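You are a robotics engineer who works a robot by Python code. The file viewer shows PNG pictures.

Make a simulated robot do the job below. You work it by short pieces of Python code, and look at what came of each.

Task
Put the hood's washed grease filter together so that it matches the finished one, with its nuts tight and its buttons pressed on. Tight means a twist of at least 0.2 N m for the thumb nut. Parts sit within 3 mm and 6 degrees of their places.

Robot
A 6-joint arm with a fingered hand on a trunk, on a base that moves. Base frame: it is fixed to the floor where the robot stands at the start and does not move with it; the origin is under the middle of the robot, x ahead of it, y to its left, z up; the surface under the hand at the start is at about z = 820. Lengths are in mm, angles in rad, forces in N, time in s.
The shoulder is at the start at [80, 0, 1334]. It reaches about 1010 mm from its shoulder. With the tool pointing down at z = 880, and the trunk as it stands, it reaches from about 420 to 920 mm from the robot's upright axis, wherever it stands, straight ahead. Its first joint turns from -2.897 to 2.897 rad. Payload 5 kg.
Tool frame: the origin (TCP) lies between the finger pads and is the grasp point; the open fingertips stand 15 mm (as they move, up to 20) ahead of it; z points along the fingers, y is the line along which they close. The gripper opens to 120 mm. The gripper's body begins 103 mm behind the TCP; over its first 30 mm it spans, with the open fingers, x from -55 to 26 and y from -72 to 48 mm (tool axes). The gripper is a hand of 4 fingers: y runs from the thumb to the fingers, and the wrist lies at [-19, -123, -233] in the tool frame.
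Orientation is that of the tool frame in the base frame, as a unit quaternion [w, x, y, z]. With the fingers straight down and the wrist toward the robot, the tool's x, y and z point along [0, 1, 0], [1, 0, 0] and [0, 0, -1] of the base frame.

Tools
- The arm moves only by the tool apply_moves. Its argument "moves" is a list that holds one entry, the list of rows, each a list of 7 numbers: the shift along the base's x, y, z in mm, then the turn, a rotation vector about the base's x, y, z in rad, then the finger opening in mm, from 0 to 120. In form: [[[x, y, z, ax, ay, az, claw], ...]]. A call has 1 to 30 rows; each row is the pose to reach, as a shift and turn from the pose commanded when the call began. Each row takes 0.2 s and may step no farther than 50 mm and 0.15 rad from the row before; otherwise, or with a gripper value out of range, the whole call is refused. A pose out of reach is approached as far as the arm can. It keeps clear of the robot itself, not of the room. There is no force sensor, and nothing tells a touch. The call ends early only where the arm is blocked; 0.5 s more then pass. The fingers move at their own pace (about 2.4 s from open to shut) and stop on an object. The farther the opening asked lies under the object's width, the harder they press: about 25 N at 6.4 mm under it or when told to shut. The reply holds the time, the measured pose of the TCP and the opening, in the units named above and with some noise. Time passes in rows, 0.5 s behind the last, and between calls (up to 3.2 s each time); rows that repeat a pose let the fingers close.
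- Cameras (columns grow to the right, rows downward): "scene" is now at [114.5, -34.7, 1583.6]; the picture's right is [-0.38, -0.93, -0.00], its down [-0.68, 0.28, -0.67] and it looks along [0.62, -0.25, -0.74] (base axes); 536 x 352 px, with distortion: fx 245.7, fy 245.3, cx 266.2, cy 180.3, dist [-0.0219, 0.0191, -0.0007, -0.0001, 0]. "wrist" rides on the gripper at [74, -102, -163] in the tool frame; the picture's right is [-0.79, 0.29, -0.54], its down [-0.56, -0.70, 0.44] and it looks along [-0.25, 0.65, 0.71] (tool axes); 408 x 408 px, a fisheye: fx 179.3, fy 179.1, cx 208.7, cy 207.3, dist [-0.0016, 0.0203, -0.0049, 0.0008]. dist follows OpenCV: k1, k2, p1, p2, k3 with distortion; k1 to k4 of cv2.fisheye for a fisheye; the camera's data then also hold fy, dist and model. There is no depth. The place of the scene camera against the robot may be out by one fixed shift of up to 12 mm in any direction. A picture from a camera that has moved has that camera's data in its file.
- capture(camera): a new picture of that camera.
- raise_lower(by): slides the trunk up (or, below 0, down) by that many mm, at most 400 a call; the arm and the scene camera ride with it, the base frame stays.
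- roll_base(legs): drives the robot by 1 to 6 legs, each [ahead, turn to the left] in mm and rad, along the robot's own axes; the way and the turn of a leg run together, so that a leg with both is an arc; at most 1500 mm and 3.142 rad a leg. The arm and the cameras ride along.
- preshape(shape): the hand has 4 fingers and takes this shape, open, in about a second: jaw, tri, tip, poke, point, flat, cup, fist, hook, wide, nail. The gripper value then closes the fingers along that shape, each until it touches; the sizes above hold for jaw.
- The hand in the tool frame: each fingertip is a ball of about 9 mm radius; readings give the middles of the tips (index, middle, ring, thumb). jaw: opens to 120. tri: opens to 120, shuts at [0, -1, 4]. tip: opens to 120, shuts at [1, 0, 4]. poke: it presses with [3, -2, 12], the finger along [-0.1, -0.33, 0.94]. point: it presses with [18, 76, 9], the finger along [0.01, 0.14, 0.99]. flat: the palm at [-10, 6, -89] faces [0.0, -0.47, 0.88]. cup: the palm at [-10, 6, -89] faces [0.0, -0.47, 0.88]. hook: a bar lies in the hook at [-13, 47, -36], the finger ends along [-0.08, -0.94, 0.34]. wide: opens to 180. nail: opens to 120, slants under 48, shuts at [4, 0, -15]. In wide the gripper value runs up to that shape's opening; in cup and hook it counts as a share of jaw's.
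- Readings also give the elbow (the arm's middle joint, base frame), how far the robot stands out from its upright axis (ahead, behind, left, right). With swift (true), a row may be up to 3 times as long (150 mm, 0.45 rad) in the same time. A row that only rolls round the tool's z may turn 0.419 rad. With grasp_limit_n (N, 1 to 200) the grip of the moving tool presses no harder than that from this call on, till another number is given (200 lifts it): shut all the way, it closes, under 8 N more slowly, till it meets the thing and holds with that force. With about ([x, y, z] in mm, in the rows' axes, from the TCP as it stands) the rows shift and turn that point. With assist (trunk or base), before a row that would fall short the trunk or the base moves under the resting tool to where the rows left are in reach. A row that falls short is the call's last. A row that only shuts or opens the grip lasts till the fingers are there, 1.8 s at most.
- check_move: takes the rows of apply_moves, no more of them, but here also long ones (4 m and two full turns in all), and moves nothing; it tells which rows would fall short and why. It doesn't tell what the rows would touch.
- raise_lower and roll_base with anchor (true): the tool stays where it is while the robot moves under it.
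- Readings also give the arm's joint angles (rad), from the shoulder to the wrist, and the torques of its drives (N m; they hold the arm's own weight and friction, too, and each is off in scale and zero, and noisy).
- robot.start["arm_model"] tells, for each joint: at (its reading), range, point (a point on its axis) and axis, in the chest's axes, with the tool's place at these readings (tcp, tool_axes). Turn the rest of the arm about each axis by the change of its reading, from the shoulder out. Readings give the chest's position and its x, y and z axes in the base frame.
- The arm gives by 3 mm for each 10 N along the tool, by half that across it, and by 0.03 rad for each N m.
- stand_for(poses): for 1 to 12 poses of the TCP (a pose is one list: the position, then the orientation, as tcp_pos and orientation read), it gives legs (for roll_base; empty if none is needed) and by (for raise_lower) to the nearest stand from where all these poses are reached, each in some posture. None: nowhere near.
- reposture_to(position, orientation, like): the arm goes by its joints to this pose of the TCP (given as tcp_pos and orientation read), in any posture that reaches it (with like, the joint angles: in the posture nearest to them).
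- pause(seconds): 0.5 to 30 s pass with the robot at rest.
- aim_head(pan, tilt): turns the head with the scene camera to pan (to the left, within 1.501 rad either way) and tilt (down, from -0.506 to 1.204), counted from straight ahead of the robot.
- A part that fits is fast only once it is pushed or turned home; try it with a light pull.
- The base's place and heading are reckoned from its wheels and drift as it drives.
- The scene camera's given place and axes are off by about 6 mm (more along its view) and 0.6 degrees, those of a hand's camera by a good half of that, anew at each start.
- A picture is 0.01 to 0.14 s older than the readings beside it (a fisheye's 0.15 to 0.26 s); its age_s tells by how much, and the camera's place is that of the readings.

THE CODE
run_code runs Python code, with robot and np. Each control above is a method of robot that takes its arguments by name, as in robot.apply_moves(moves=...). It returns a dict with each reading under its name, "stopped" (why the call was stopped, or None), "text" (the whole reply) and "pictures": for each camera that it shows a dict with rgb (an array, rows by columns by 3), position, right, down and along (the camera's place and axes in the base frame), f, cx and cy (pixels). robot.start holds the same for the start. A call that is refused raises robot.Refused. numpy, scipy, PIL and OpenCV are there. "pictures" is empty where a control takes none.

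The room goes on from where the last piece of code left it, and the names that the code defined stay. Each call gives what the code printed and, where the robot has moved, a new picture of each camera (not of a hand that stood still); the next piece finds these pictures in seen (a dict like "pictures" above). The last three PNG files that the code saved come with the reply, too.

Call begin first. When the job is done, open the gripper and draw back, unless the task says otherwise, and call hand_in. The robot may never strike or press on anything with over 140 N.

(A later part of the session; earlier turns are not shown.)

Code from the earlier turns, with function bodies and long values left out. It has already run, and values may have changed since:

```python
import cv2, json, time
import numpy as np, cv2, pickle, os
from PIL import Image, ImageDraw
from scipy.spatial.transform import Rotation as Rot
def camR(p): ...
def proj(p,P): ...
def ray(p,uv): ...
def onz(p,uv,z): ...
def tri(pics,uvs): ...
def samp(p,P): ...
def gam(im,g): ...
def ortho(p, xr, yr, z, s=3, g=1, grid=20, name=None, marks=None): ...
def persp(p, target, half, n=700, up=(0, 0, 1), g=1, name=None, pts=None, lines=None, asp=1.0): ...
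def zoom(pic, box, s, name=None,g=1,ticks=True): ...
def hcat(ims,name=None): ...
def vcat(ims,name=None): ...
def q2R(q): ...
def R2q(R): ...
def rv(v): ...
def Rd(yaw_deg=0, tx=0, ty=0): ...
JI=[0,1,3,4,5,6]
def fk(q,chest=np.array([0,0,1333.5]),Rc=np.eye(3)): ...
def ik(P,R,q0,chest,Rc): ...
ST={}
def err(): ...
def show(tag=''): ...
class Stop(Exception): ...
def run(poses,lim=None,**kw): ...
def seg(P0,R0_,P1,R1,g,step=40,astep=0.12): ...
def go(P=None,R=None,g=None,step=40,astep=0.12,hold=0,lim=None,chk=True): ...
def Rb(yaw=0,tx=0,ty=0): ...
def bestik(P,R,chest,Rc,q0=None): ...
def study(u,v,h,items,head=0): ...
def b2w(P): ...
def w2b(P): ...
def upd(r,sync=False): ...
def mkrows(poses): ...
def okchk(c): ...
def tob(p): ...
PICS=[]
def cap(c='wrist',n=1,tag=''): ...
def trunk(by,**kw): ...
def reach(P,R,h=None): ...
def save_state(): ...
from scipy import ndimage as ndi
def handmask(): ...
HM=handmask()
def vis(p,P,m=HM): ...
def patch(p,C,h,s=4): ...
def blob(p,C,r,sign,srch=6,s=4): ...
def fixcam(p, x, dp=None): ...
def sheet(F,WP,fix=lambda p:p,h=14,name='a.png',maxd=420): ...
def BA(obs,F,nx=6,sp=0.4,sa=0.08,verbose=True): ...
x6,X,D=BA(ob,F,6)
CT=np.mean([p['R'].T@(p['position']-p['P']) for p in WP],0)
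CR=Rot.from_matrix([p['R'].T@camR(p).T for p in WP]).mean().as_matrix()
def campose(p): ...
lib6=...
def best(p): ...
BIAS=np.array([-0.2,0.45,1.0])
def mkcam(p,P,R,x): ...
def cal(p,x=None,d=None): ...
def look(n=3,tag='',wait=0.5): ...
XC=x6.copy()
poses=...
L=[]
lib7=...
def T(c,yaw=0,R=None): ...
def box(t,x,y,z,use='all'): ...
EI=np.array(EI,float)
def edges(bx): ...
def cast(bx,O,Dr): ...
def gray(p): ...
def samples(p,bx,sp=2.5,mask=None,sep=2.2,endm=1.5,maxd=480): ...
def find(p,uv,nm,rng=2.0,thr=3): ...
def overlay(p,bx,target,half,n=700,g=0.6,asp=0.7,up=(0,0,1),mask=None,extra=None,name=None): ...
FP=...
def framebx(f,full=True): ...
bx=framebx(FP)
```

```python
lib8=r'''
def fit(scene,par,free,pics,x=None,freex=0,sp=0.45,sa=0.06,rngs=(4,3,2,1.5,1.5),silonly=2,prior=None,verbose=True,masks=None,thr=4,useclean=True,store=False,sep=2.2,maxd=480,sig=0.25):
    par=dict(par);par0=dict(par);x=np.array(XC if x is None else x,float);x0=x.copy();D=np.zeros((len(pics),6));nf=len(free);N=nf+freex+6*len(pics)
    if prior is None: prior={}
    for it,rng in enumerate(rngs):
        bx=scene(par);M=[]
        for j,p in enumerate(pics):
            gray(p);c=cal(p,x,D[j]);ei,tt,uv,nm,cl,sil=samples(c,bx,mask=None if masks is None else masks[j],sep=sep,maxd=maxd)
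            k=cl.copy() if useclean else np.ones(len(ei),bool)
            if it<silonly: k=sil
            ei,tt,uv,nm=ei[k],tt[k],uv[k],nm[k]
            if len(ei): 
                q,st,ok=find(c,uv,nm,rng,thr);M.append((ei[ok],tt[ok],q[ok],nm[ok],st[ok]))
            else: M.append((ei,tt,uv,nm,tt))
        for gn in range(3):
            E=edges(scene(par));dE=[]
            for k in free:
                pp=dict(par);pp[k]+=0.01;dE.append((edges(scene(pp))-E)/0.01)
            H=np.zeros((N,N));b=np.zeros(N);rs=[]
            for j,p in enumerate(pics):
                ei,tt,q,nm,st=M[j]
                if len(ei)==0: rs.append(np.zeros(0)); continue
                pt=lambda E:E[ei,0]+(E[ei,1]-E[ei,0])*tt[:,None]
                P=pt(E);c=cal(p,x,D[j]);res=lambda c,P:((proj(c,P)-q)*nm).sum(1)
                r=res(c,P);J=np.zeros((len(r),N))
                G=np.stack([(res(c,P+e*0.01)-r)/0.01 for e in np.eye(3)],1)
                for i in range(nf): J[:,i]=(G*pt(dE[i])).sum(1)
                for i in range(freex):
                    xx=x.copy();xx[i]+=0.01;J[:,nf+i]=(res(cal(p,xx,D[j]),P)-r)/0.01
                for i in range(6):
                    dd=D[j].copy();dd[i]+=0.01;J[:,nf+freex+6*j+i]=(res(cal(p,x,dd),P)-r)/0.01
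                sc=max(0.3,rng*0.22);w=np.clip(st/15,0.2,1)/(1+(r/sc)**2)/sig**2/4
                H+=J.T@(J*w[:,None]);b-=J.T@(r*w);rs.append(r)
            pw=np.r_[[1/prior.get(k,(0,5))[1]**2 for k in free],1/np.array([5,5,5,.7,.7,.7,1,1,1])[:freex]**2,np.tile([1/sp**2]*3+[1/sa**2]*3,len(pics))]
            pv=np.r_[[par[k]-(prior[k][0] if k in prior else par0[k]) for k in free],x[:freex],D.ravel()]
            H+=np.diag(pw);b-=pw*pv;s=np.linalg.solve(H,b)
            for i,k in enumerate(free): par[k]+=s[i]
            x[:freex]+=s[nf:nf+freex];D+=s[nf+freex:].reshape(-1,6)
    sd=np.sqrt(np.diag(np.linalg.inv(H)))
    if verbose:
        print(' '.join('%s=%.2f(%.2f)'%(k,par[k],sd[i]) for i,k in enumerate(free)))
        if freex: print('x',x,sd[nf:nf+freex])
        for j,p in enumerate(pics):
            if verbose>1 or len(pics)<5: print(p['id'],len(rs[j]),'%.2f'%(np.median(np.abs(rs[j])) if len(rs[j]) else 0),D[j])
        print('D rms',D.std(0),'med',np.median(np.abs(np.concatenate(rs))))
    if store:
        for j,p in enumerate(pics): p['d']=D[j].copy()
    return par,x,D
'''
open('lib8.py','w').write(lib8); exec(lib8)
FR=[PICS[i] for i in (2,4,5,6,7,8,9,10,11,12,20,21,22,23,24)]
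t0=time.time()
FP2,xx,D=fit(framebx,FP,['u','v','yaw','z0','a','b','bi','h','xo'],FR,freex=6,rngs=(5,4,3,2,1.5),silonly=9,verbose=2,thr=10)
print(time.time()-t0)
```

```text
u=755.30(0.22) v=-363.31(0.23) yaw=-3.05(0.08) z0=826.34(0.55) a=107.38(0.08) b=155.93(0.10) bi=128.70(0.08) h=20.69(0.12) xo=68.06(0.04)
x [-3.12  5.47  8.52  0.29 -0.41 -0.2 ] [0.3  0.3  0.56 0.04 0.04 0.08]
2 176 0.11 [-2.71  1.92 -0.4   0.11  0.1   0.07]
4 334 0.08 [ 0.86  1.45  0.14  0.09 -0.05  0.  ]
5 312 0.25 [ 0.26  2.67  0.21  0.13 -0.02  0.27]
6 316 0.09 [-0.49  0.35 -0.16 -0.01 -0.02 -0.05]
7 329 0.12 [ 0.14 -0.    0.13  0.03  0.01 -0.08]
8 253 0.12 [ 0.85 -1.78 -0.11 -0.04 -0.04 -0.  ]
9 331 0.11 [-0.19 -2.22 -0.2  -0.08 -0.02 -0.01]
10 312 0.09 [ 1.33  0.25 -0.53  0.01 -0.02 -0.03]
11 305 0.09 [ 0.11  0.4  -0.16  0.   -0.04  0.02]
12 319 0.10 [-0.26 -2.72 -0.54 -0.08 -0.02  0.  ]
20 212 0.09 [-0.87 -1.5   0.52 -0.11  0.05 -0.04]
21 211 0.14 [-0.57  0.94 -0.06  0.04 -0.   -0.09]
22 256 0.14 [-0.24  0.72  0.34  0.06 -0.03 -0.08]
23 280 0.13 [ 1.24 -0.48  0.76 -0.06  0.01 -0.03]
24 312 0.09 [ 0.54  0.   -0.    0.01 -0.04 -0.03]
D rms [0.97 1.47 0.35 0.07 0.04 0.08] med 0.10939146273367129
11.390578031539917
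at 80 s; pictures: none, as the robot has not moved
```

```python
FP3,xx,D=fit(framebx,FP2,['u','v','yaw','z0','a','b','bi','h','xo'],FR,x=xx,freex=9,rngs=(4,3,2,1.5,1.5),silonly=9,verbose=2,thr=10,sp=1.0)
for p,d in zip(FR,D): print(p['id'],cal(p)['position'],d[:3],p['q'][JI])
```

```text
Traceback (most recent call last):
  File "code26", line 2, in <module>
    FP3,xx,D=fit(framebx,FP2,['u','v','yaw','z0','a','b','bi','h','xo'],FR,x=xx,freex=9,rngs=(4,3,2,1.5,1.5),silonly=9,verbose=2,thr=10,sp=1.0)
             ~~~^^^^^^^^^^^^^^^^^^^^^^^^^^^^^^^^^^^^^^^^^^^^^^^^^^^^^^^^^^^^^^^^^^^^^^^^^^^^^^^^^^^^^^^^^^^^^^^^^^^^^^^^^^^^^^^^^^^^^^^^^^^^^^^
IndexError: index 6 is out of bounds for axis 0 with size 6
at 80 s; pictures: none, as the robot has not moved
```

```python
FP3,xx,D=fit(framebx,FP2,['u','v','yaw','z0','a','b','bi','h','xo'],FR,x=np.r_[xx[:6],0,0,0],freex=9,rngs=(4,3,2,1.5,1.5),silonly=9,verbose=1,thr=10,sp=1.0)
for p,d in zip(FR,D): print(p['id'],cal(p)['position'],d,p['q'][JI])
```

```text
u=755.51(0.46) v=-363.25(0.48) yaw=-2.93(0.12) z0=827.46(1.10) a=106.90(0.08) b=155.24(0.10) bi=128.30(0.08) h=21.09(0.13) xo=67.91(0.04)
x [-3.76  5.92  7.81  0.22 -0.78 -0.11 -0.09  1.51  0.63] [0.61 0.6  1.16 0.09 0.1  0.14 0.15 0.46 0.45]
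D rms [1.17 1.99 0.51 0.03 0.02 0.08] med 0.09482778069901576
2 [ 864.75 -407.91 1151.57] [-3.36  2.76 -0.11  0.03  0.03  0.08] [ 0.7   0.99  0.93  0.41 -1.42 -0.67]
4 [ 753.42 -347.29 1120.68] [ 0.95  1.72 -0.08  0.03 -0.01  0.01] [ 0.75  0.55  1.44  0.43 -1.5  -0.69]
5 [ 732.27 -338.8  1110.66] [ 0.39  3.3   0.21  0.03 -0.    0.26] [ 0.79  0.38  1.7   0.17 -1.45 -0.24]
6 [ 775.23 -285.02 1111.4 ] [-0.57  0.35 -0.45  0.   -0.04 -0.03] [ 0.58  0.24  1.9  -0.36 -1.6   0.52]
7 [ 807.98 -277.16 1110.16] [ 0.1   0.04 -0.14  0.02  0.   -0.07] [ 0.43  0.26  1.87 -0.65 -1.87  1.02]
8 [ 689.2  -170.61 1070.95] [ 1.01 -2.44 -0.11 -0.01 -0.01  0.01] [ 0.49 -0.1   2.16 -0.31 -1.21  0.35]
9 [ 698.44 -212.25 1111.11] [-0.41 -2.92 -0.3  -0.02 -0.01 -0.  ] [ 0.63  0.21  1.95  0.27 -1.57 -0.38]
10 [ 644.03 -347.41 1110.68] [ 1.53  0.12 -0.69  0.01  0.   -0.04] [ 0.9   0.37  1.71  0.5  -1.64 -0.77]
11 [ 647.93 -391.08 1081.48] [ 0.5   0.61 -0.29 -0.   -0.03  0.02] [ 0.92  0.48  1.41  0.88 -1.61 -1.2 ]
12 [ 703.74 -177.37 1141.78] [-0.5  -3.67 -0.97 -0.04 -0.02 -0.01] [ 0.54  0.25  2.    0.32 -1.67 -0.43]
20 [ 687.03 -227.27 1017.18] [-1.03 -1.87  0.8  -0.04  0.02 -0.03] [ 0.71  0.1   1.74  0.82 -0.97 -0.88]
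21 [ 701.37 -326.27 1016.5 ] [-0.45  2.04  0.65  0.03  0.   -0.08] [ 0.85  0.2   1.6   0.67 -0.81 -0.72]
22 [ 803.9  -255.27 1030.57] [-0.06  1.12  0.49  0.02 -0.05 -0.08] [ 0.41  0.13  1.75 -0.88 -1.24  0.99]
23 [ 639.96 -238.24 1030.49] [ 1.55 -0.91  0.84 -0.03  0.02 -0.04] [ 0.81 -0.04  1.95  0.51 -0.95 -0.56]
24 [ 735.49 -314.04 1105.62] [ 0.35 -0.25  0.1   0.02 -0.02 -0.03] [ 0.73  0.42  1.62  0.15 -1.68 -0.35]
at 80 s; pictures: none, as the robot has not moved
```

```python
FP3=dict(FP2); 
for k in ['a','b','bi','h','xo']: FP3[k]*=1.02
FP3.update(z0=821,ta=141,tb=102)
FP3,xx,D=fit(framebx,FP3,['u','v','yaw','z0','a','b','bi','h','xo','ta','tb','th','tg','tf','tw','h1'],FR,x=np.r_[x6,0,0,0],freex=9,rngs=(4,4,3,2,1.5,1.5),silonly=9,verbose=1,thr=10,sp=0.5)
for p,d in zip(FR,D): print(p['id'],cal(p)['position'],d,p['q'][JI])
bx=framebx(FP3)
vcat([hcat([overlay(cal(PICS[i],xx,D[[p['id'] for p in FR].index(i)]),bx,(745,-363,840),200,n=750,up=(1,0,0.01),asp=0.8) for i in ii]) for ii in [(24,10),(6,23)]],'a.png')
```

```text
u=754.71(0.25) v=-363.97(0.25) yaw=-3.13(0.08) z0=824.00(0.62) a=109.47(0.14) b=159.03(0.19) bi=131.55(0.16) h=21.81(0.13) xo=69.56(0.08) ta=144.40(0.18) tb=103.57(0.16) th=10.89(0.22) tg=30.19(0.31) tf=2.09(0.31) tw=-0.03(0.08) h1=3.13(0.53)
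x [-2.73  4.29  5.92  0.37 -0.83  0.1  -0.44  0.79  1.29] [0.42 0.44 0.73 0.09 0.1  0.1  0.14 0.44 0.43]
D rms [0.53 0.61 0.29 0.03 0.02 0.08] med 0.09765547495075852
2 [ 864.75 -407.91 1151.57] [-0.2  -0.01  0.25  0.01  0.01  0.08] [ 0.7   0.99  0.93  0.41 -1.42 -0.67]
4 [ 753.42 -347.29 1120.68] [ 1.68  0.78  0.41  0.07 -0.06 -0.  ] [ 0.75  0.55  1.44  0.43 -1.5  -0.69]
5 [ 732.27 -338.8  1110.66] [0.17 1.77 0.47 0.07 0.01 0.26] [ 0.79  0.38  1.7   0.17 -1.45 -0.24]
6 [ 775.23 -285.02 1111.4 ] [-0.62 -0.13 -0.06 -0.02  0.   -0.06] [ 0.58  0.24  1.9  -0.36 -1.6   0.52]
7 [ 807.98 -277.16 1110.16] [-0.02 -0.19  0.06  0.01  0.01 -0.07] [ 0.43  0.26  1.87 -0.65 -1.87  1.02]
8 [ 689.2  -170.61 1070.95] [ 0.01 -0.58 -0.02 -0.03  0.01 -0.05] [ 0.49 -0.1   2.16 -0.31 -1.21  0.35]
9 [ 698.44 -212.25 1111.11] [-0.52 -0.76 -0.37  0.01  0.01 -0.02] [ 0.63  0.21  1.95  0.27 -1.57 -0.38]
10 [ 644.03 -347.41 1110.68] [-0.19 -0.46 -0.48  0.01  0.03 -0.01] [ 0.9   0.37  1.71  0.5  -1.64 -0.77]
11 [ 647.93 -391.08 1081.48] [-0.53 -0.18 -0.16 -0.   -0.02  0.03] [ 0.92  0.48  1.41  0.88 -1.61 -1.2 ]
12 [ 703.74 -177.37 1141.78] [-0.31 -0.54 -0.56  0.03  0.   -0.01] [ 0.54  0.25  2.    0.32 -1.67 -0.43]
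20 [ 687.03 -227.27 1017.18] [ 0.   -0.08 -0.01 -0.05  0.01 -0.01] [ 0.71  0.1   1.74  0.82 -0.97 -0.88]
21 [ 701.37 -326.27 1016.5 ] [-0.06  0.41  0.09  0.01  0.01 -0.05] [ 0.85  0.2   1.6   0.67 -0.81 -0.72]
22 [ 803.9  -255.27 1030.57] [ 0.19  0.32  0.15 -0.03 -0.02 -0.1 ] [ 0.41  0.13  1.75 -0.88 -1.24  0.99]
23 [ 639.96 -238.24 1030.49] [ 0.53 -0.06  0.22 -0.03  0.01 -0.02] [ 0.81 -0.04  1.95  0.51 -0.95 -0.56]
24 [ 735.49 -314.04 1105.62] [-0.13 -0.26 -0.01 -0.01  0.   -0.03] [ 0.73  0.42  1.62  0.15 -1.68 -0.35]
at 80 s; pictures: a.png
```

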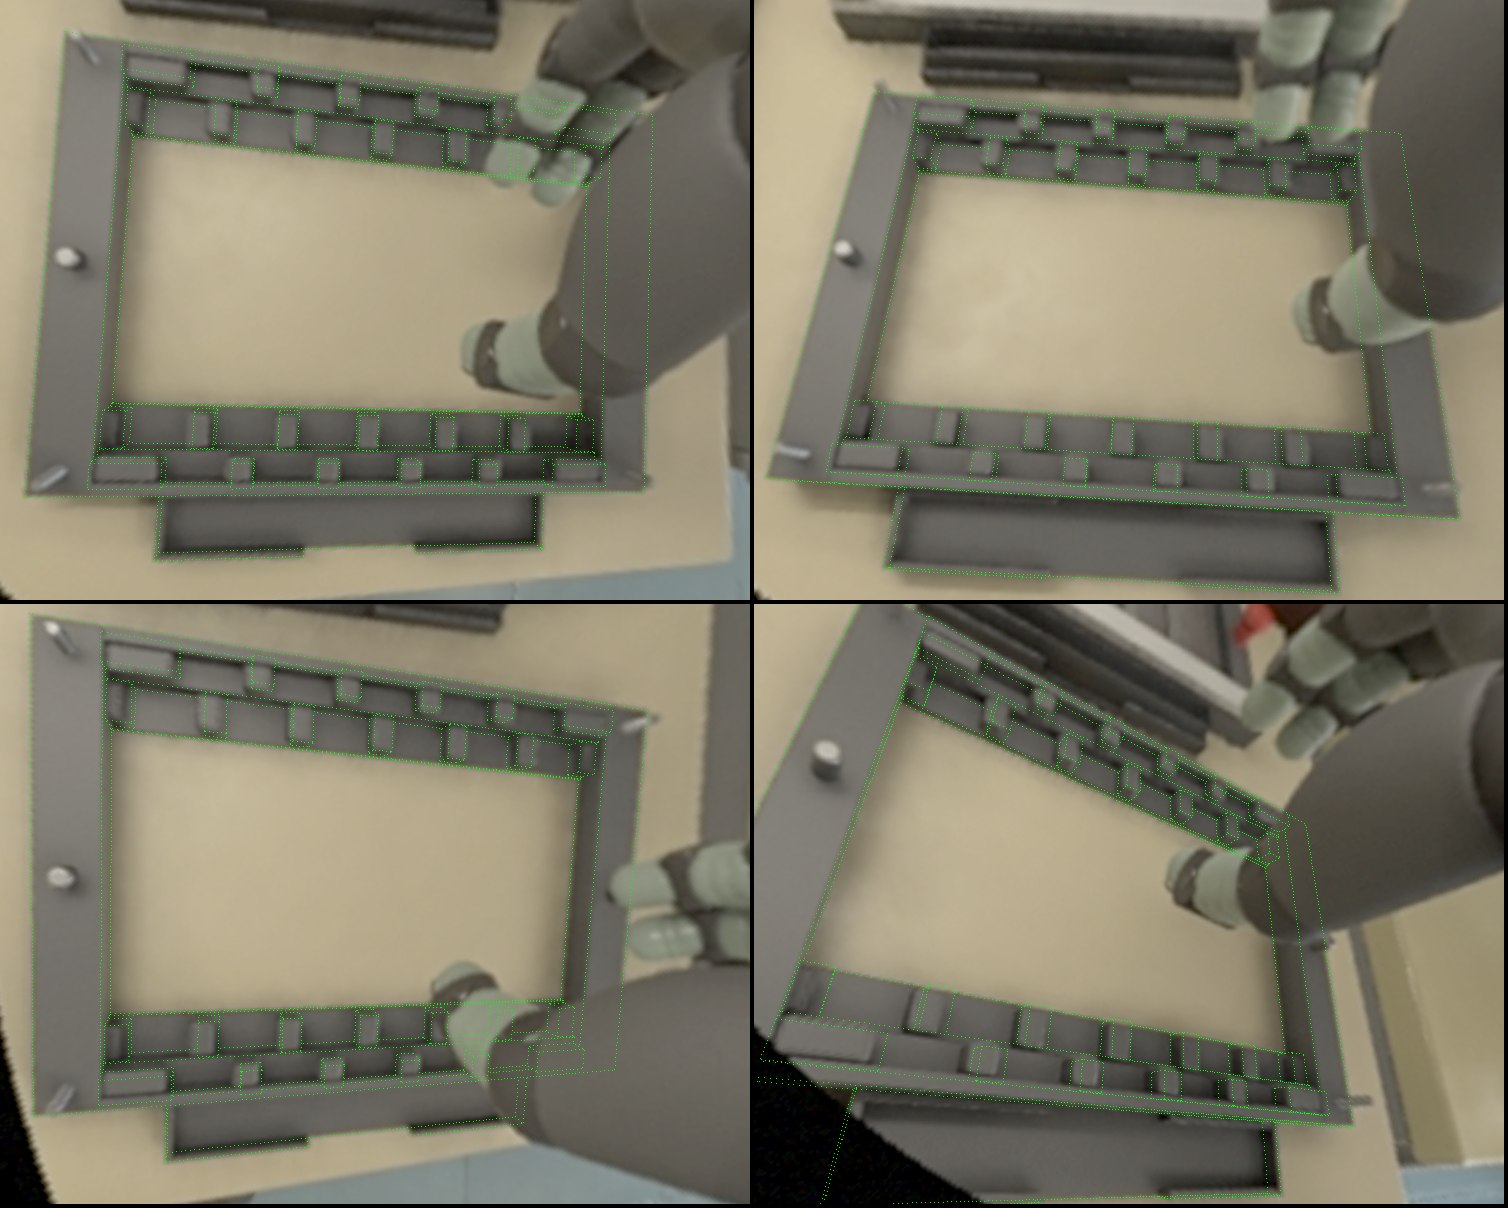

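```python
XC=xx.copy()
FR=[PICS[i] for i in (6,7,8,9,10,11,12,20,21,22,23,24)]
FP3.update(tw=2,d2=20,h2=12,d1=11,pitch=43)
FK=['u','v','yaw','z0','a','b','bi','h','xo','ta','tb','th','tg','tf','tw','h1','h2','d1','d2','x1','x2','w1','w2','xd1','xd2','pitch']
FP4,_,_=fit(framebx,FP3,FK,FR,rngs=(2,2,2,1.5,1.5,1.2,1.2),silonly=1,thr=3,sp=0.5,sep=1.6)
TP=dict(zt=826,cL=206,cW=30,cH=12,dL=176,dW=30,dH=12,bL=318,bW=26,bz=838,bT=4,kL=202,kW=24,kH=18)
for i in range(5): TP.update({f'cu{i}':811,f'cv{i}':127-48.5*i,f'cy{i}':-0.6})
for i,(u,v) in enumerate([(1033,175),(1033,127),(1023,82),(1031,29),(1031,-19),(1031,-67)]): TP.update({f'du{i}':u,f'dv{i}':v,f'dy{i}':-0.6})
TP.update(bu0=853,bv0=286,by0=-0.6,bu1=856,bv1=253,by1=-0.6,ku=813,kv=178,ky=-0.6)
def chan(t,L,W,H,th=1.5): return [box(t,(-L/2,L/2),(-W/2,W/2),(0,th)),box(t,(-L/2,L/2),(-W/2,-W/2+th),(0,H)),box(t,(-L/2,L/2),(W/2,W/2-th),(0,H))]
def capb(t,L,W,H): return [box(t,(-L/2,L/2),(-W/2,W/2),(0,H))]
def traybx(f,caps=range(5),darks=range(6),bars=range(2),k=True):
    o=[]
    for i in caps: o+=capb(T([f[f'cu{i}'],f[f'cv{i}'],f['zt']],f[f'cy{i}']),f['cL'],f['cW'],f['cH'])
    for i in darks: o+=chan(T([f[f'du{i}'],f[f'dv{i}'],f['zt']],f[f'dy{i}']),f['dL'],f['dW'],f['dH'])
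    for i in bars: o+=capb(T([f[f'bu{i}'],f[f'bv{i}'],f['bz']-f['bT']],f[f'by{i}']),f['bL'],f['bW'],f['bT'])
    if k: o+=capb(T([f['ku'],f['kv'],f['zt']],f['ky']),f['kL'],f['kW'],f['kH'])
    return o
bx=traybx(TP)
vcat([hcat([overlay(cal(PICS[i]),bx,c,200,n=750,up=(1,0,0.01),asp=0.8,g=0.8) for i,c in ii]) for ii in [((14,(820,150,830)),(13,(850,50,830))),((17,(1000,180,830)),(19,(980,50,830)))]],'a.png')
```

```text
u=755.02(0.17) v=-364.03(0.21) yaw=-3.07(0.02) z0=823.63(0.43) a=109.62(0.17) b=159.37(0.25) bi=131.86(0.21) h=21.89(0.11) xo=69.62(0.12) ta=144.65(0.24) tb=103.72(0.19) th=11.99(0.25) tg=30.84(0.49) tf=1.84(0.31) tw=3.08(0.11) h1=1.89(0.14) h2=9.99(0.14) d1=11.39(0.14) d2=21.67(0.14) x1=90.88(0.15) x2=103.79(0.16) w1=11.62(0.08) w2=11.80(0.10) xd1=72.40(0.16) xd2=91.33(0.16) pitch=43.83(0.07)
D rms [0.36 0.35 0.26 0.02 0.02 0.03] med 0.12031761640001634
at 80 s; pictures: a.png
```

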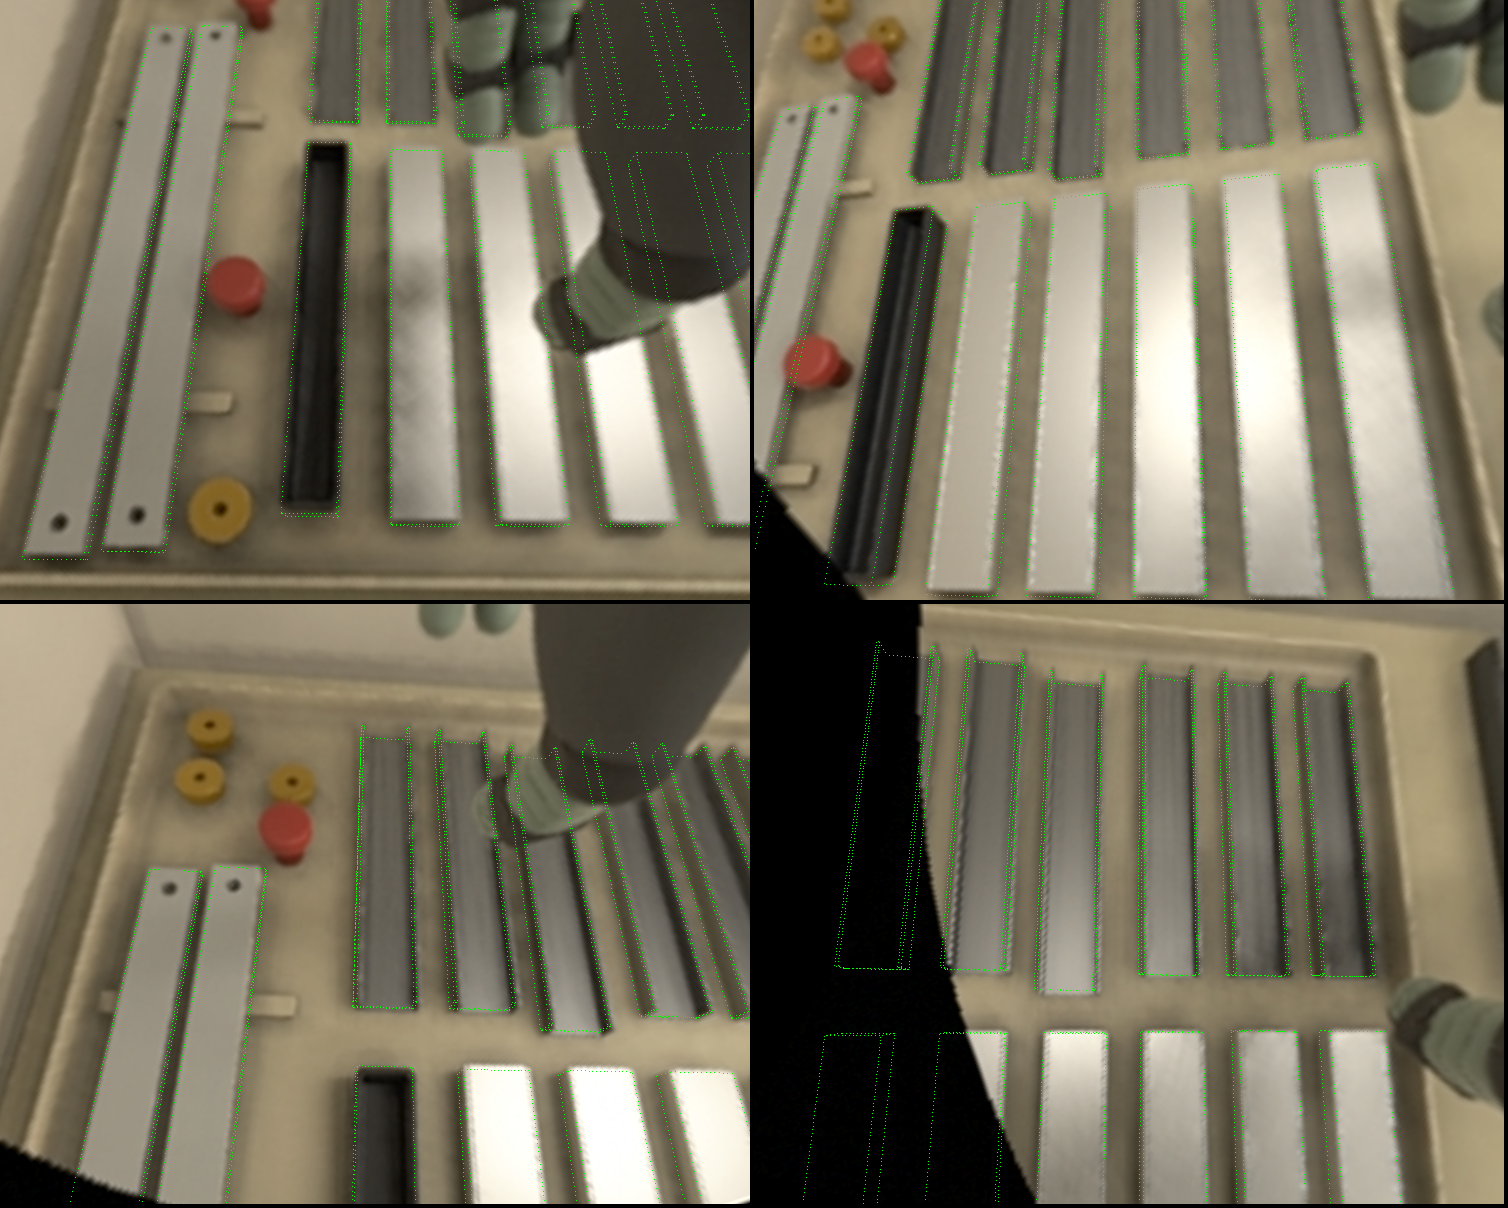

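```python
TR=[PICS[i] for i in range(12,20)]
TK=[k for k in TP]
TP2,_,_=fit(traybx,TP,TK,TR,rngs=(3,2,2,1.5,1.5),silonly=0,thr=6,sp=0.5,sep=1.6)
ALL=dict(FP4);ALL.update(TP2)
def allbx(f): return framebx(f)+traybx(f)
PP=FR+TR[1:]
ALL,xx,D=fit(allbx,ALL,FK+TK,PP,freex=9,rngs=(1.5,1.5,1.2),silonly=0,thr=4,sp=0.5,sep=1.6,verbose=2)
```

```text
zt=826.84(0.45) cL=206.08(0.31) cW=30.26(0.06) cH=12.36(0.18) dL=179.57(0.40) dW=30.35(0.20) dH=12.00(5.00) bL=315.53(0.68) bW=24.16(0.10) bz=841.06(0.59) bT=6.87(0.30) kL=197.29(0.55) kW=22.44(0.14) kH=24.14(0.26) cu0=813.01(0.24) cv0=126.62(0.22) cy0=-0.30(0.06) cu1=812.59(0.23) cv1=78.59(0.19) cy1=-0.32(0.05) cu2=812.21(0.22) cv2=30.52(0.19) cy2=-0.35(0.05) cu3=811.82(0.23) cv3=-17.62(0.21) cy3=-0.28(0.05) cu4=811.30(0.24) cv4=-65.82(0.25) cy4=-0.26(0.06) du0=1033.09(0.62) dv0=173.62(0.29) dy0=-0.28(0.11) du1=1032.69(0.47) dv1=125.56(0.25) dy1=-0.30(0.12) du2=1022.91(0.41) dv2=81.46(0.22) dy2=-0.28(0.11) du3=1032.35(0.43) dv3=29.68(0.32) dy3=-0.23(0.27) du4=1031.62(0.43) dv4=-18.54(0.24) dy4=-0.24(0.09) du5=1031.33(0.44) dv5=-66.68(0.29) dy5=-0.32(0.09) bu0=853.82(0.36) bv0=285.13(0.47) by0=-0.28(0.05) bu1=857.00(0.37) bv1=253.23(0.40) by1=-0.04(0.05) ku=812.66(0.31) kv=176.87(0.27) ky=-0.30(0.06)
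D rms [0.23 0.56 0.36 0.04 0.03 0.04] med 0.08928673965271172
u=754.85(0.22) v=-363.85(0.24) yaw=-3.00(0.04) z0=822.45(0.59) a=110.09(0.10) b=159.94(0.14) bi=132.37(0.12) h=21.96(0.10) xo=69.92(0.08) ta=145.17(0.15) tb=104.11(0.14) th=11.97(0.24) tg=30.99(0.51) tf=1.77(0.31) tw=3.06(0.11) h1=1.95(0.13) h2=10.04(0.13) d1=11.43(0.13) d2=21.72(0.13) x1=91.26(0.09) x2=104.25(0.09) w1=11.69(0.08) w2=11.85(0.09) xd1=72.68(0.13) xd2=91.72(0.11) pitch=44.00(0.05) zt=826.64(0.60) cL=205.94(0.22) cW=30.23(0.04) cH=12.56(0.12) dL=179.57(0.32) dW=30.43(0.16) dH=12.00(5.00) bL=315.53(0.59) bW=24.21(0.10) bz=840.84(0.74) bT=6.88(0.26) kL=197.28(0.52) kW=22.22(0.14) kH=24.41(0.25) cu0=812.33(0.29) cv0=126.62(0.27) cy0=-0.25(0.07) cu1=811.99(0.27) cv1=78.66(0.25) cy1=-0.26(0.06) cu2=811.65(0.25) cv2=30.66(0.24) cy2=-0.28(0.06) cu3=811.29(0.25) cv3=-17.39(0.23) cy3=-0.21(0.05) cu4=810.89(0.25) cv4=-65.39(0.22) cy4=-0.17(0.06) du0=1032.65(0.62) dv0=173.91(0.37) dy0=-0.20(0.12) du1=1032.08(0.46) dv1=125.93(0.34) dy1=-0.23(0.12) du2=1022.37(0.39) dv2=81.81(0.32) dy2=-0.15(0.11) du3=1031.83(0.39) dv3=29.88(0.39) dy3=-0.17(0.26) du4=1031.20(0.40) dv4=-18.20(0.31) dy4=-0.19(0.10) du5=1030.98(0.40) dv5=-66.34(0.31) dy5=-0.28(0.10) bu0=853.08(0.43) bv0=285.29(0.45) by0=-0.24(0.06) bu1=856.36(0.43) bv1=253.35(0.40) by1=0.00(0.06) ku=812.05(0.36) kv=176.74(0.30) ky=-0.25(0.07)
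x [-2.37  2.32  5.4   0.34 -0.78  0.05 -0.07  0.66  1.52] [0.26 0.28 0.59 0.05 0.07 0.06 0.06 0.28 0.26]
6 674 0.14 [-0.5  -0.26  0.28 -0.    0.   -0.  ]
7 690 0.13 [-0.13 -0.06  0.15  0.04  0.01 -0.06]
8 604 0.15 [-0.11 -0.18 -0.03 -0.02  0.04 -0.  ]
9 989 0.12 [-0.37 -0.26  0.06  0.07 -0.03  0.02]
10 761 0.10 [-0.02 -0.62 -0.3   0.01  0.05  0.01]
11 921 0.11 [-0.41  0.09  0.12 -0.13 -0.02  0.06]
12 925 0.11 [-0.02  0.37 -0.16 -0.02  0.03 -0.02]
20 651 0.13 [ 0.06  0.54  0.14 -0.06 -0.   -0.01]
21 498 0.11 [ 0.13  0.63  0.37 -0.01 -0.02  0.01]
22 650 0.13 [ 0.66  0.29  0.05  0.03 -0.03 -0.04]
23 685 0.14 [ 0.3   0.15  0.21 -0.03  0.02  0.02]
24 777 0.13 [ 0.33 -0.48 -0.18  0.05 -0.04  0.03]
13 1004 0.09 [-0.38 -0.28  0.4   0.03  0.03 -0.07]
14 528 0.07 [-0.11 -0.86 -0.15  0.02 -0.01 -0.03]
15 785 0.12 [ 0.09 -0.63 -0.04  0.03 -0.02  0.04]
16 806 0.09 [ 0.18  0.78 -0.56  0.06 -0.02 -0.01]
17 542 0.07 [ 0.19  0.2   0.16 -0.04 -0.04 -0.02]
18 418 0.06 [ 0.26  0.17 -0.12  0.04 -0.02  0.02]
19 691 0.08 [-0.08  0.38 -0.4   0.03 -0.04 -0.01]
D rms [0.29 0.44 0.25 0.05 0.03 0.03] med 0.10733923913017586
at 80 s; pictures: none, as the robot has not moved
```

```python
XC=xx.copy()
for p,d in zip(PP,D): p['d']=d.copy()
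FP={k:ALL[k] for k in FP}; TP={k:ALL[k] for k in TP}
pickle.dump((XC,FP,TP,CT,CR),open('cal.pkl','wb'))
poses=[((900,-420,945),Rd(-10,-10)),((990,-440,955),Rd(0,-20)),((980,-300,955),Rd(0,-20)),((950,-230,945),Rd(-60,-20)),((930,-330,950),Rd(-90,0))]
for P,R in poses: print(P,reach(P,R))
L=[]
go((850,-400,970),Rd(-10))
for P,R in poses:
    go(P,R); L.append(look(tag='fin'))
print([p['id'] for p in L])
GP=dict(FP);GP.update(u=1043,v=-334,yaw=-0.6,bx=98,bz=22,bT=6,bL=316,bW=24,kx=-127,ky=0,kz=2,kL=197,kW=22,kH=24,cz=10)
def finbx(f):
    o=framebx(f);t=T([f['u'],f['v'],f['z0']],f['yaw'])
    for k in range(6): o+=chan((t[0]+t[1]@[0,(k-2.5)*44,f['h1']],t[1]),180,30,12)
    for k in range(5): o+=capb((t[0]+t[1]@[0,(k-2)*44,f['cz']],t[1]),206,30,12)
    for s in (1,-1): o.append(box(t,(s*f['bx']-f['bW']/2,s*f['bx']+f['bW']/2),(-f['bL']/2,f['bL']/2),(f['bz'],f['bz']+f['bT'])))
    o.append(box(t,(f['kx']-f['kW']/2,f['kx']+f['kW']/2),(f['ky']-f['kL']/2,f['ky']+f['kL']/2),(f['kz'],f['kz']+f['kH'])))
    return o
bx=finbx(GP)
vcat([hcat([overlay(cal(L[i]),bx,(1020,-334,840),200,n=750,up=(1,0,0.01),asp=0.8,g=0.7) for i in ii]) for ii in [(0,1),(2,3)]],'a.png')
```

```text
(900, -420, 945) e 0.0 q [ 0.7   0.49  1.41  0.42 -1.19 -0.55] el [ 486. -192. 1079.] wr [ 738. -411. 1153.]
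(990, -440, 955) e 0.0 q [ 0.7   0.7   0.97  0.73 -0.96 -0.92] el [ 536. -236. 1134.] wr [ 795. -459. 1132.]
(980, -300, 955) e 0.0 q [ 0.52  0.44  1.43  0.52 -1.01 -0.61] el [ 495. -149. 1068.] wr [ 785. -319. 1132.]
(950, -230, 945) e 0.0 q [ 0.04  0.38  1.5  -0.82 -1.3   0.98] el [ 501.  -53. 1055.] wr [ 836.  -71. 1122.]
(930, -330, 950) e 0.0 q [ 0.26  0.66  1.2  -0.62 -1.65  1.18] el [ 586. -118. 1122.] wr [ 911. -207. 1183.]
[25, 26, 27, 28, 29]
at 91 s; pictures: scene, wrist, a.png
```

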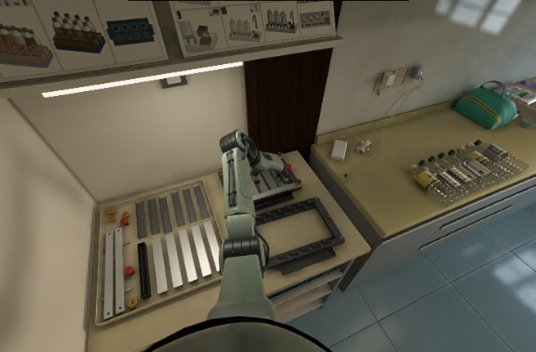

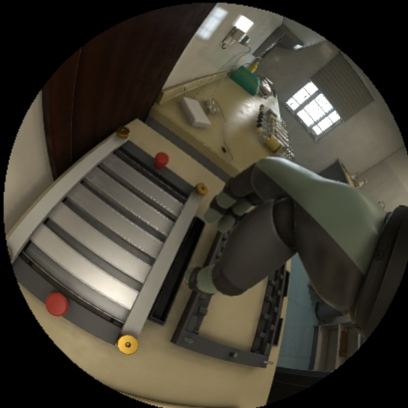

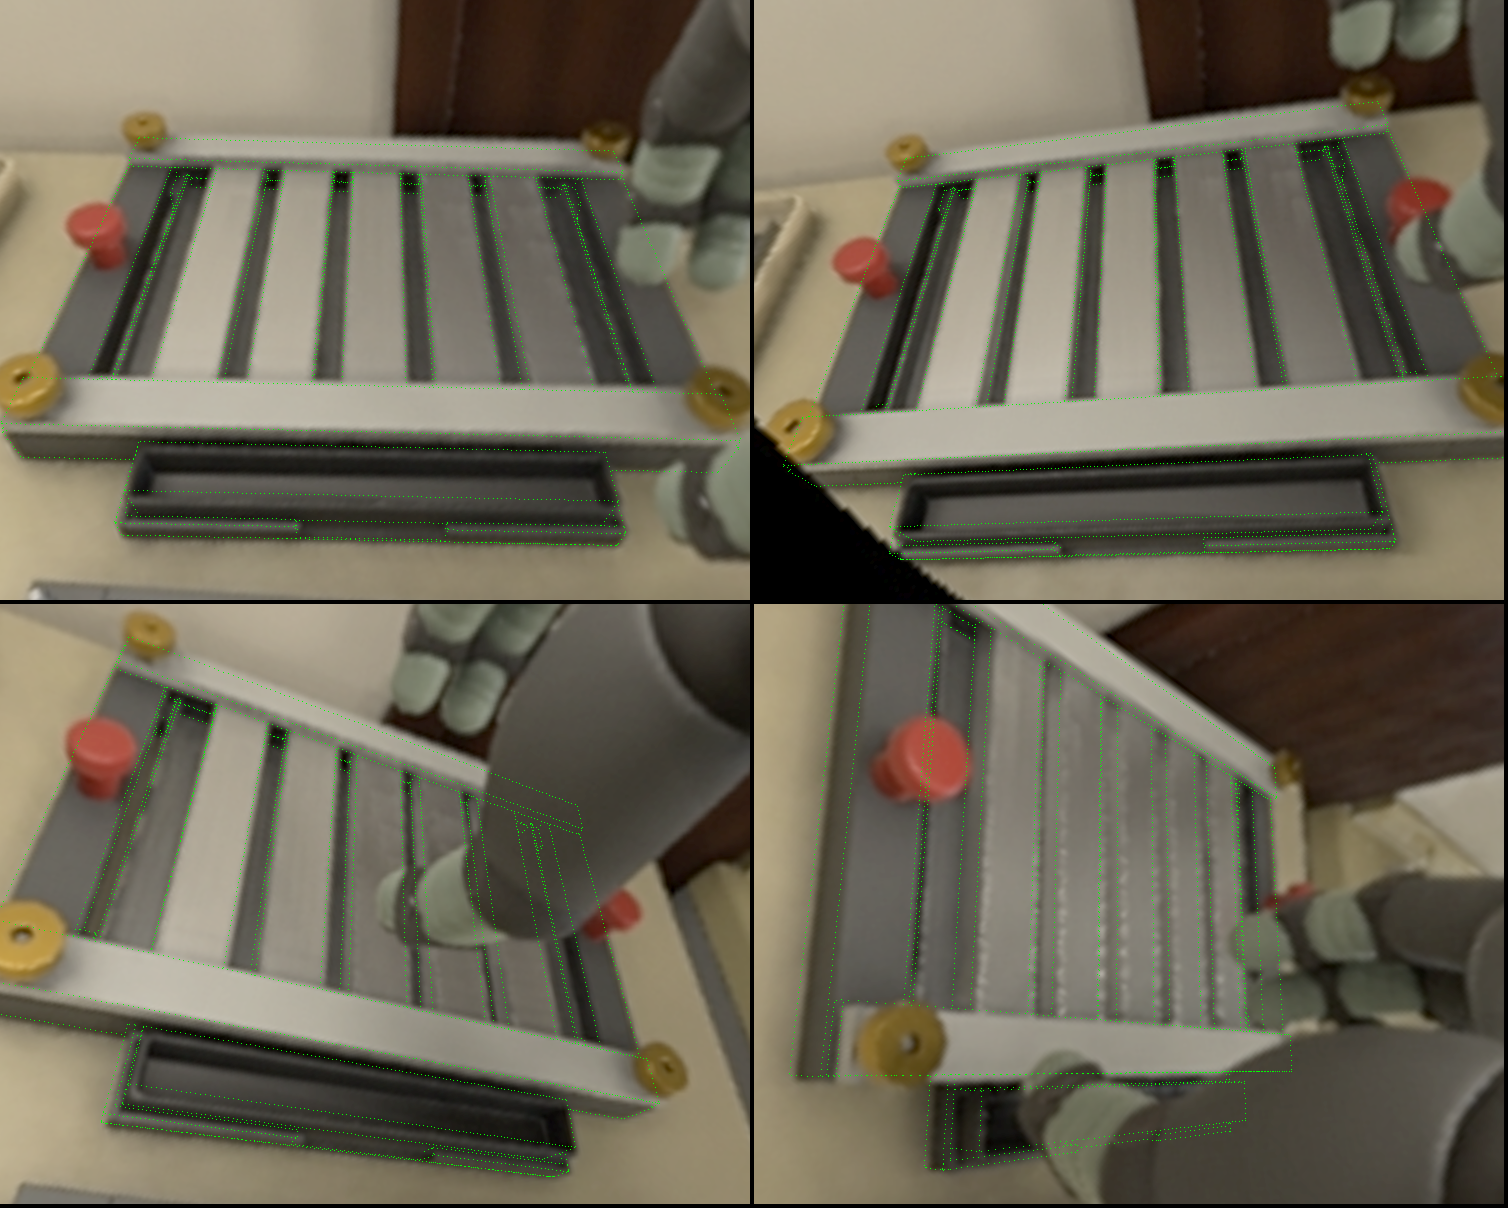

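```python
def trough(t,L,W,H,th=2):
    o=[box(t,(-L/2,L/2),(-W/2,W/2),(0,th))]
    for s in (1,-1): o+=[box(t,(-L/2,L/2),(s*W/2,s*(W/2-th)),(0,H)),box(t,(s*L/2,s*(L/2-th)),(-W/2,W/2),(0,H))]
    return o
def finbx(f):
    o=framebx(f);t=T([f['u'],f['v'],f['z0']],f['yaw'])
    for k in range(6): o+=chan((t[0]+t[1]@[0,(k-2.5)*44,f['h1']],t[1]),180,30,12)
    for k in range(5): o+=capb((t[0]+t[1]@[0,(k-2)*44,f['cz']],t[1]),206,30,12)
    for s in (1,-1): o.append(box(t,(s*f['bx']-f['bW']/2,s*f['bx']+f['bW']/2),(-f['bL']/2,f['bL']/2),(f['bz'],f['bz']+f['bT'])))
    o+=trough((t[0]+t[1]@[f['kx'],f['ky'],f['kz']],t[1]@rv([0,0,np.pi/2])),f['kL'],f['kW'],f['kH'])
    return o
FN=L+[PICS[21],PICS[24]]
GP['kx']=-129
GP,_,D=fit(finbx,GP,['u','v','yaw','z0','bx','bT','bL','bW','cz','kx','ky','kL','kW','kH'],FN,rngs=(3,2,2,1.5,1.5),silonly=0,thr=3,sep=1.6,store=True,verbose=2)
t=T([GP['u'],GP['v'],GP['z0']],GP['yaw']);G=lambda *a:t[0]+t[1]@np.array(a,float)
bx=finbx(GP)
vcat([hcat([overlay(cal(PICS[i]),bx,G(-128,80,12),45,n=380,g=0.5,asp=0.8) for i in (21,25,27,29)]),
hcat([persp(cal(PICS[i]),G(-128,80,12),45,n=380,g=0.5,asp=0.8) for i in (21,25,27,29)]),
hcat([persp(cal(PICS[i]),G(-98,146,34),30,n=380,g=0.7,asp=0.8) for i in (20,21,23,25)]),
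hcat([persp(cal(PICS[i]),G(0,146,40),35,n=380,g=0.7,asp=0.8) for i in (20,21,25,26)])],'a.png')
```

```text
u=1041.91(0.18) v=-334.81(0.19) yaw=-0.24(0.03) z0=822.24(0.20) bx=98.24(0.05) bT=10.38(0.08) bL=315.93(0.44) bW=24.28(0.07) cz=12.18(0.12) kx=-128.92(0.10) ky=-0.31(0.32) kL=199.00(0.63) kW=21.54(0.21) kH=23.05(1.32)
25 708 0.13 [ 0.22 -0.96 -0.14 -0.01  0.06 -0.01]
26 849 0.19 [ 0.12 -0.23  0.34  0.04 -0.01  0.03]
27 744 0.14 [ 0.38  0.15 -0.18 -0.05  0.01  0.03]
28 508 0.23 [-0.22  0.63 -0.03  0.01  0.04 -0.01]
29 872 0.13 [ 0.31  0.73 -0.08  0.01 -0.02  0.02]
21 518 0.13 [-0.28  0.18  0.11  0.04  0.03  0.  ]
24 463 0.13 [-0.51 -0.49 -0.02  0.03  0.03 -0.08]
D rms [0.31 0.56 0.16 0.03 0.03 0.04] med 0.14700904332225523
at 91 s; pictures: a.png
```

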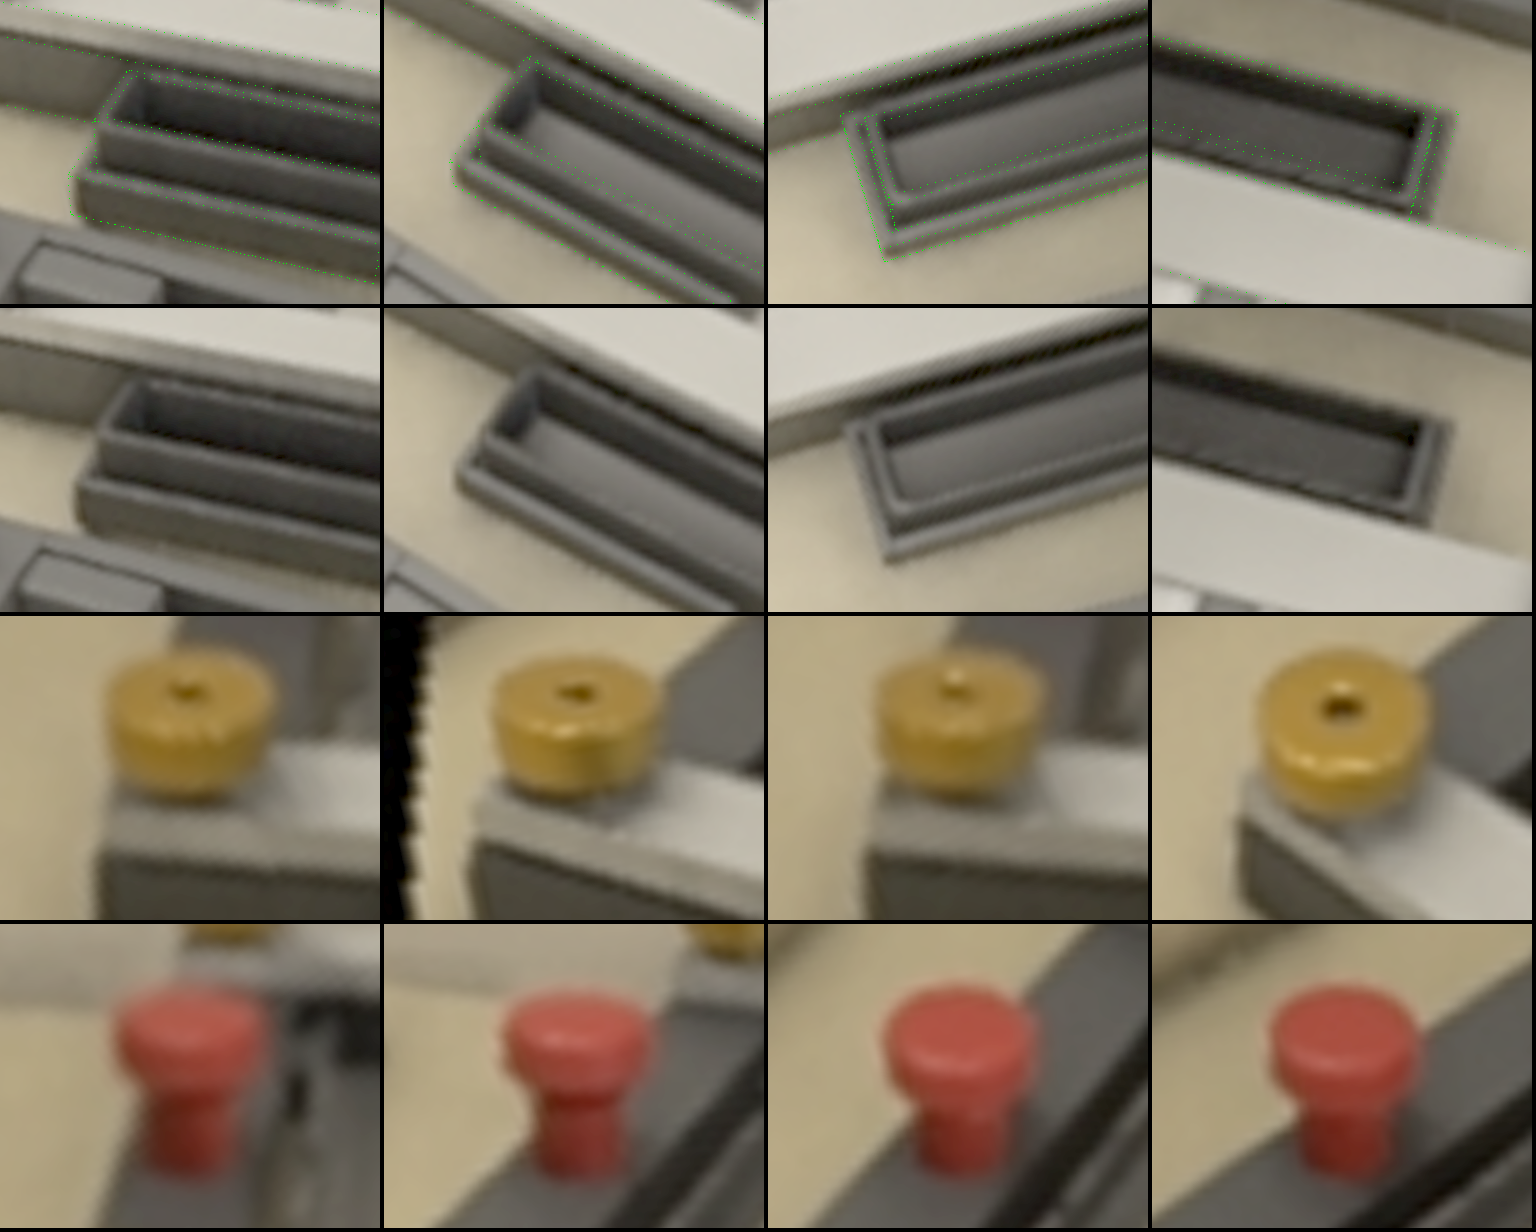

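```python
def kbx(f): return trough(T([f['ku'],f['kv'],f['zt']],f['ky']),f['kL'],f['kW'],f['kH'],f['kt'])
KP=dict(TP);KP.update(kt=2,kH=20)
KP,_,_=fit(kbx,KP,['ku','kv','ky','kL','kW','kH','kt'],[PICS[i] for i in (13,14,15,16,17)],rngs=(2,2,1.5,1.5),silonly=0,thr=2,sep=1.2,sp=0.4)
bx=kbx(KP)
r1=hcat([overlay(cal(PICS[i]),bx,c,40,n=380,g=0.45,asp=0.8) for i,c in ((13,(890,177,836)),(14,(890,177,836)),(15,(735,177,836)),(17,(890,177,836)))])
r2=hcat([persp(cal(PICS[i]),c,40,n=380,g=0.45,asp=0.8) for i,c in ((13,(890,177,836)),(14,(890,177,836)),(15,(735,177,836)),(17,(890,177,836)))])
r3=hcat([ortho(cal(PICS[i]),(880,950),(-300,-215),GP['z0']+22,s=4.5,grid=10,g=0.5) for i in (25,26,27,29)])
vcat([r1,r2,r3],'a.png')
print(G(-110,104,0),G(-145,104,0))
```

```text
ku=812.18(0.23) kv=177.14(0.21) ky=-0.23(0.05) kL=197.82(0.34) kW=23.61(0.07) kH=22.43(0.14) kt=0.16(0.06)
D rms [0.27 0.46 0.19 0.02 0.02 0.01] med 0.21021639014396742
[ 932.35 -230.34  822.24] [ 897.35 -230.19  822.24]
at 91 s; pictures: a.png
```

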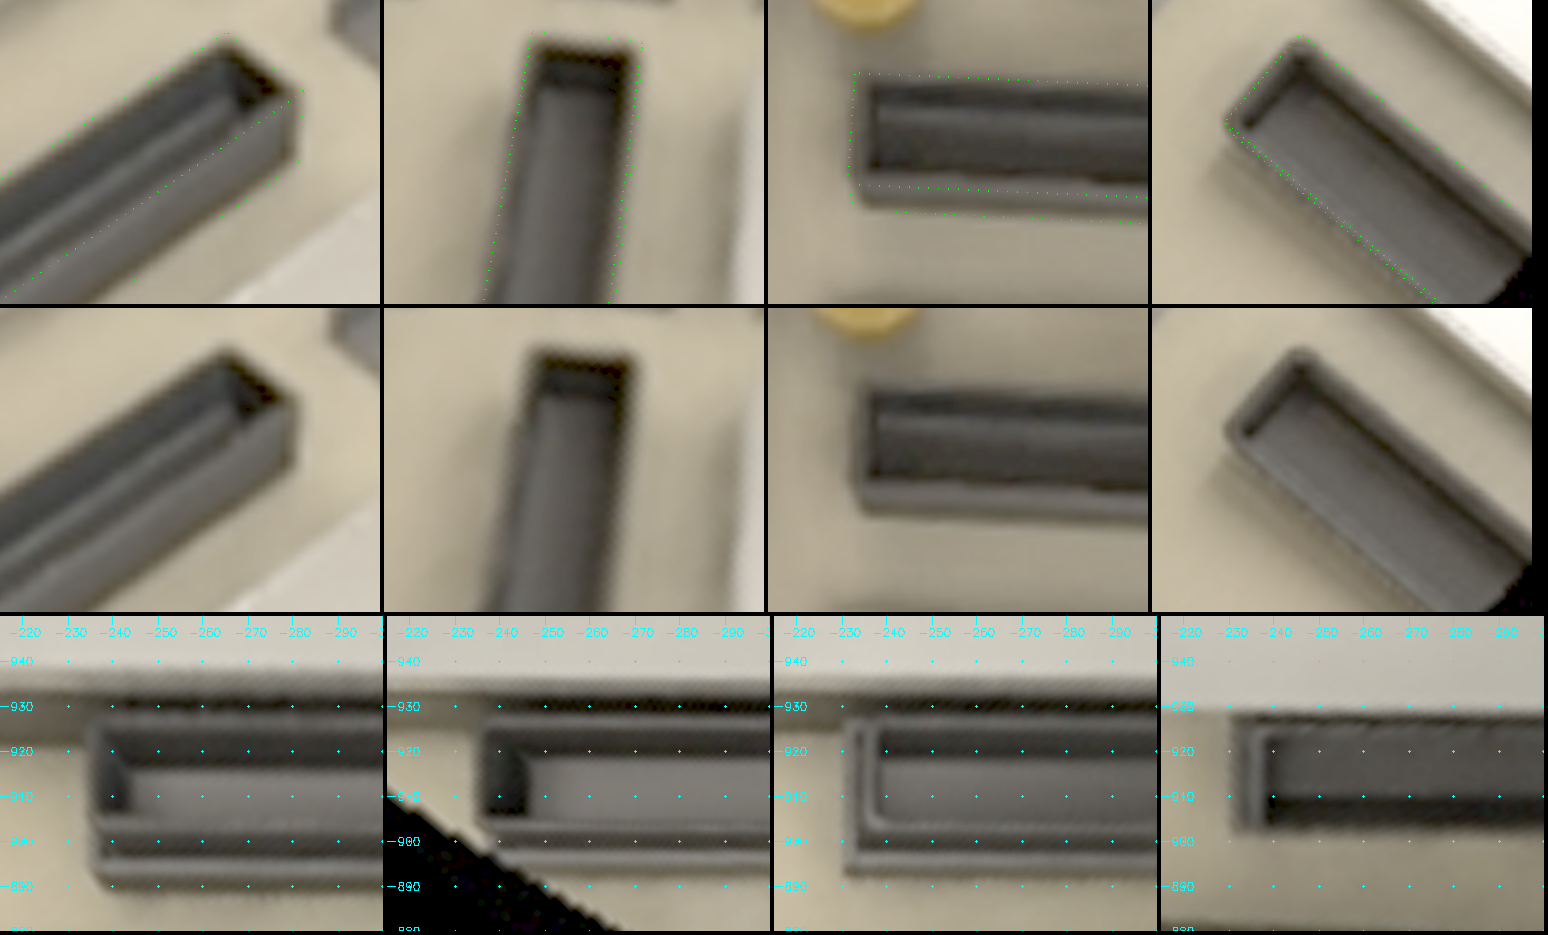

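```python
def circ(c,r,n=48,R=np.eye(3)):
    a=np.arange(n)*2*np.pi/n; return np.asarray(c,float)+np.c_[np.cos(a)*r,np.sin(a)*r,0*a]@R.T
def FL(x,y,z=0,f=None):
    f=FP if f is None else f
    return np.array([f['u'],f['v'],f['z0']])+rv([0,0,np.radians(f['yaw'])])@np.array([x,y,z],float)
def dots(p,target,half,pts,n=300,g=0.6,asp=1,up=(0,0,1),col=(0,255,0),txt=None):
    im=persp(p,target,half,n,up=up,g=g,asp=asp)
    target=np.asarray(target,float); a=target-p['position']; D=np.linalg.norm(a); a/=D
    r=np.cross(a,up); r/=np.linalg.norm(r); d=np.cross(a,r); m=im.shape[0]
    q=np.asarray(pts,float).reshape(-1,3)-p['position'];k=D/(q@a)
    for x,y in zip((q@r)*k*n/2/half+n/2,(q@d)*k*n/2/half+m/2):
        if 0<=x<n-2 and 0<=y<m-2: im[int(round(y)):int(round(y))+1,int(round(x)):int(round(x))+1]=col
    cv2.putText(im,str(p.get('id','')) if txt is None else txt,(2,12),0,0.4,(0,255,255))
    return im
rows=[]
def studpts(x,y,h=44): return np.r_[circ(FL(x,y,22),2.5,16),circ(FL(x,y,h),2.5,16)]
rows.append(hcat([dots(cal(PICS[i]),FL(x,y,33),22,studpts(x,y),n=250) for i,x,y in [(20,98,146),(21,98,146),(23,98,146),(22,98,-146),(10,-98,146),(23,-98,-146)]]))
def pinpts(y): return np.r_[circ(FL(0,y,22),4.5,24),circ(FL(0,y,36),4.5,24)]
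rows.append(hcat([dots(cal(PICS[i]),FL(0,y,30),22,pinpts(y),n=250) for i,y in [(20,146),(23,146),(11,146),(22,-146),(21,-146),(20,-146)]]))
def nutpts(c): return np.r_[circ(c,13.5),circ(c,2.5,12),circ(c-[0,0,11],13.5)]
rows.append(hcat([dots(cal(PICS[i]),G(-98,y,40),22,np.r_[nutpts(G(-98,y,47)),circ(G(-98,y,32.3),8,24)],n=250,g=0.8) for i,y in [(20,146),(21,146),(25,146),(29,146),(22,-146),(27,-146)]]))
def butpts(c,H=33): return np.r_[circ(c,7.5,24),circ(c+[0,0,H],13),circ(c+[0,0,H-10],13)]
rows.append(hcat([dots(cal(PICS[i]),G(0,y,40),28,butpts(G(0,y,22)),n=250,g=0.8) for i,y in [(20,146),(21,146),(25,146),(29,146),(22,-146),(29,-146)]]))
vcat(rows,'a.png')
```

```text
at 91 s; pictures: a.png
```

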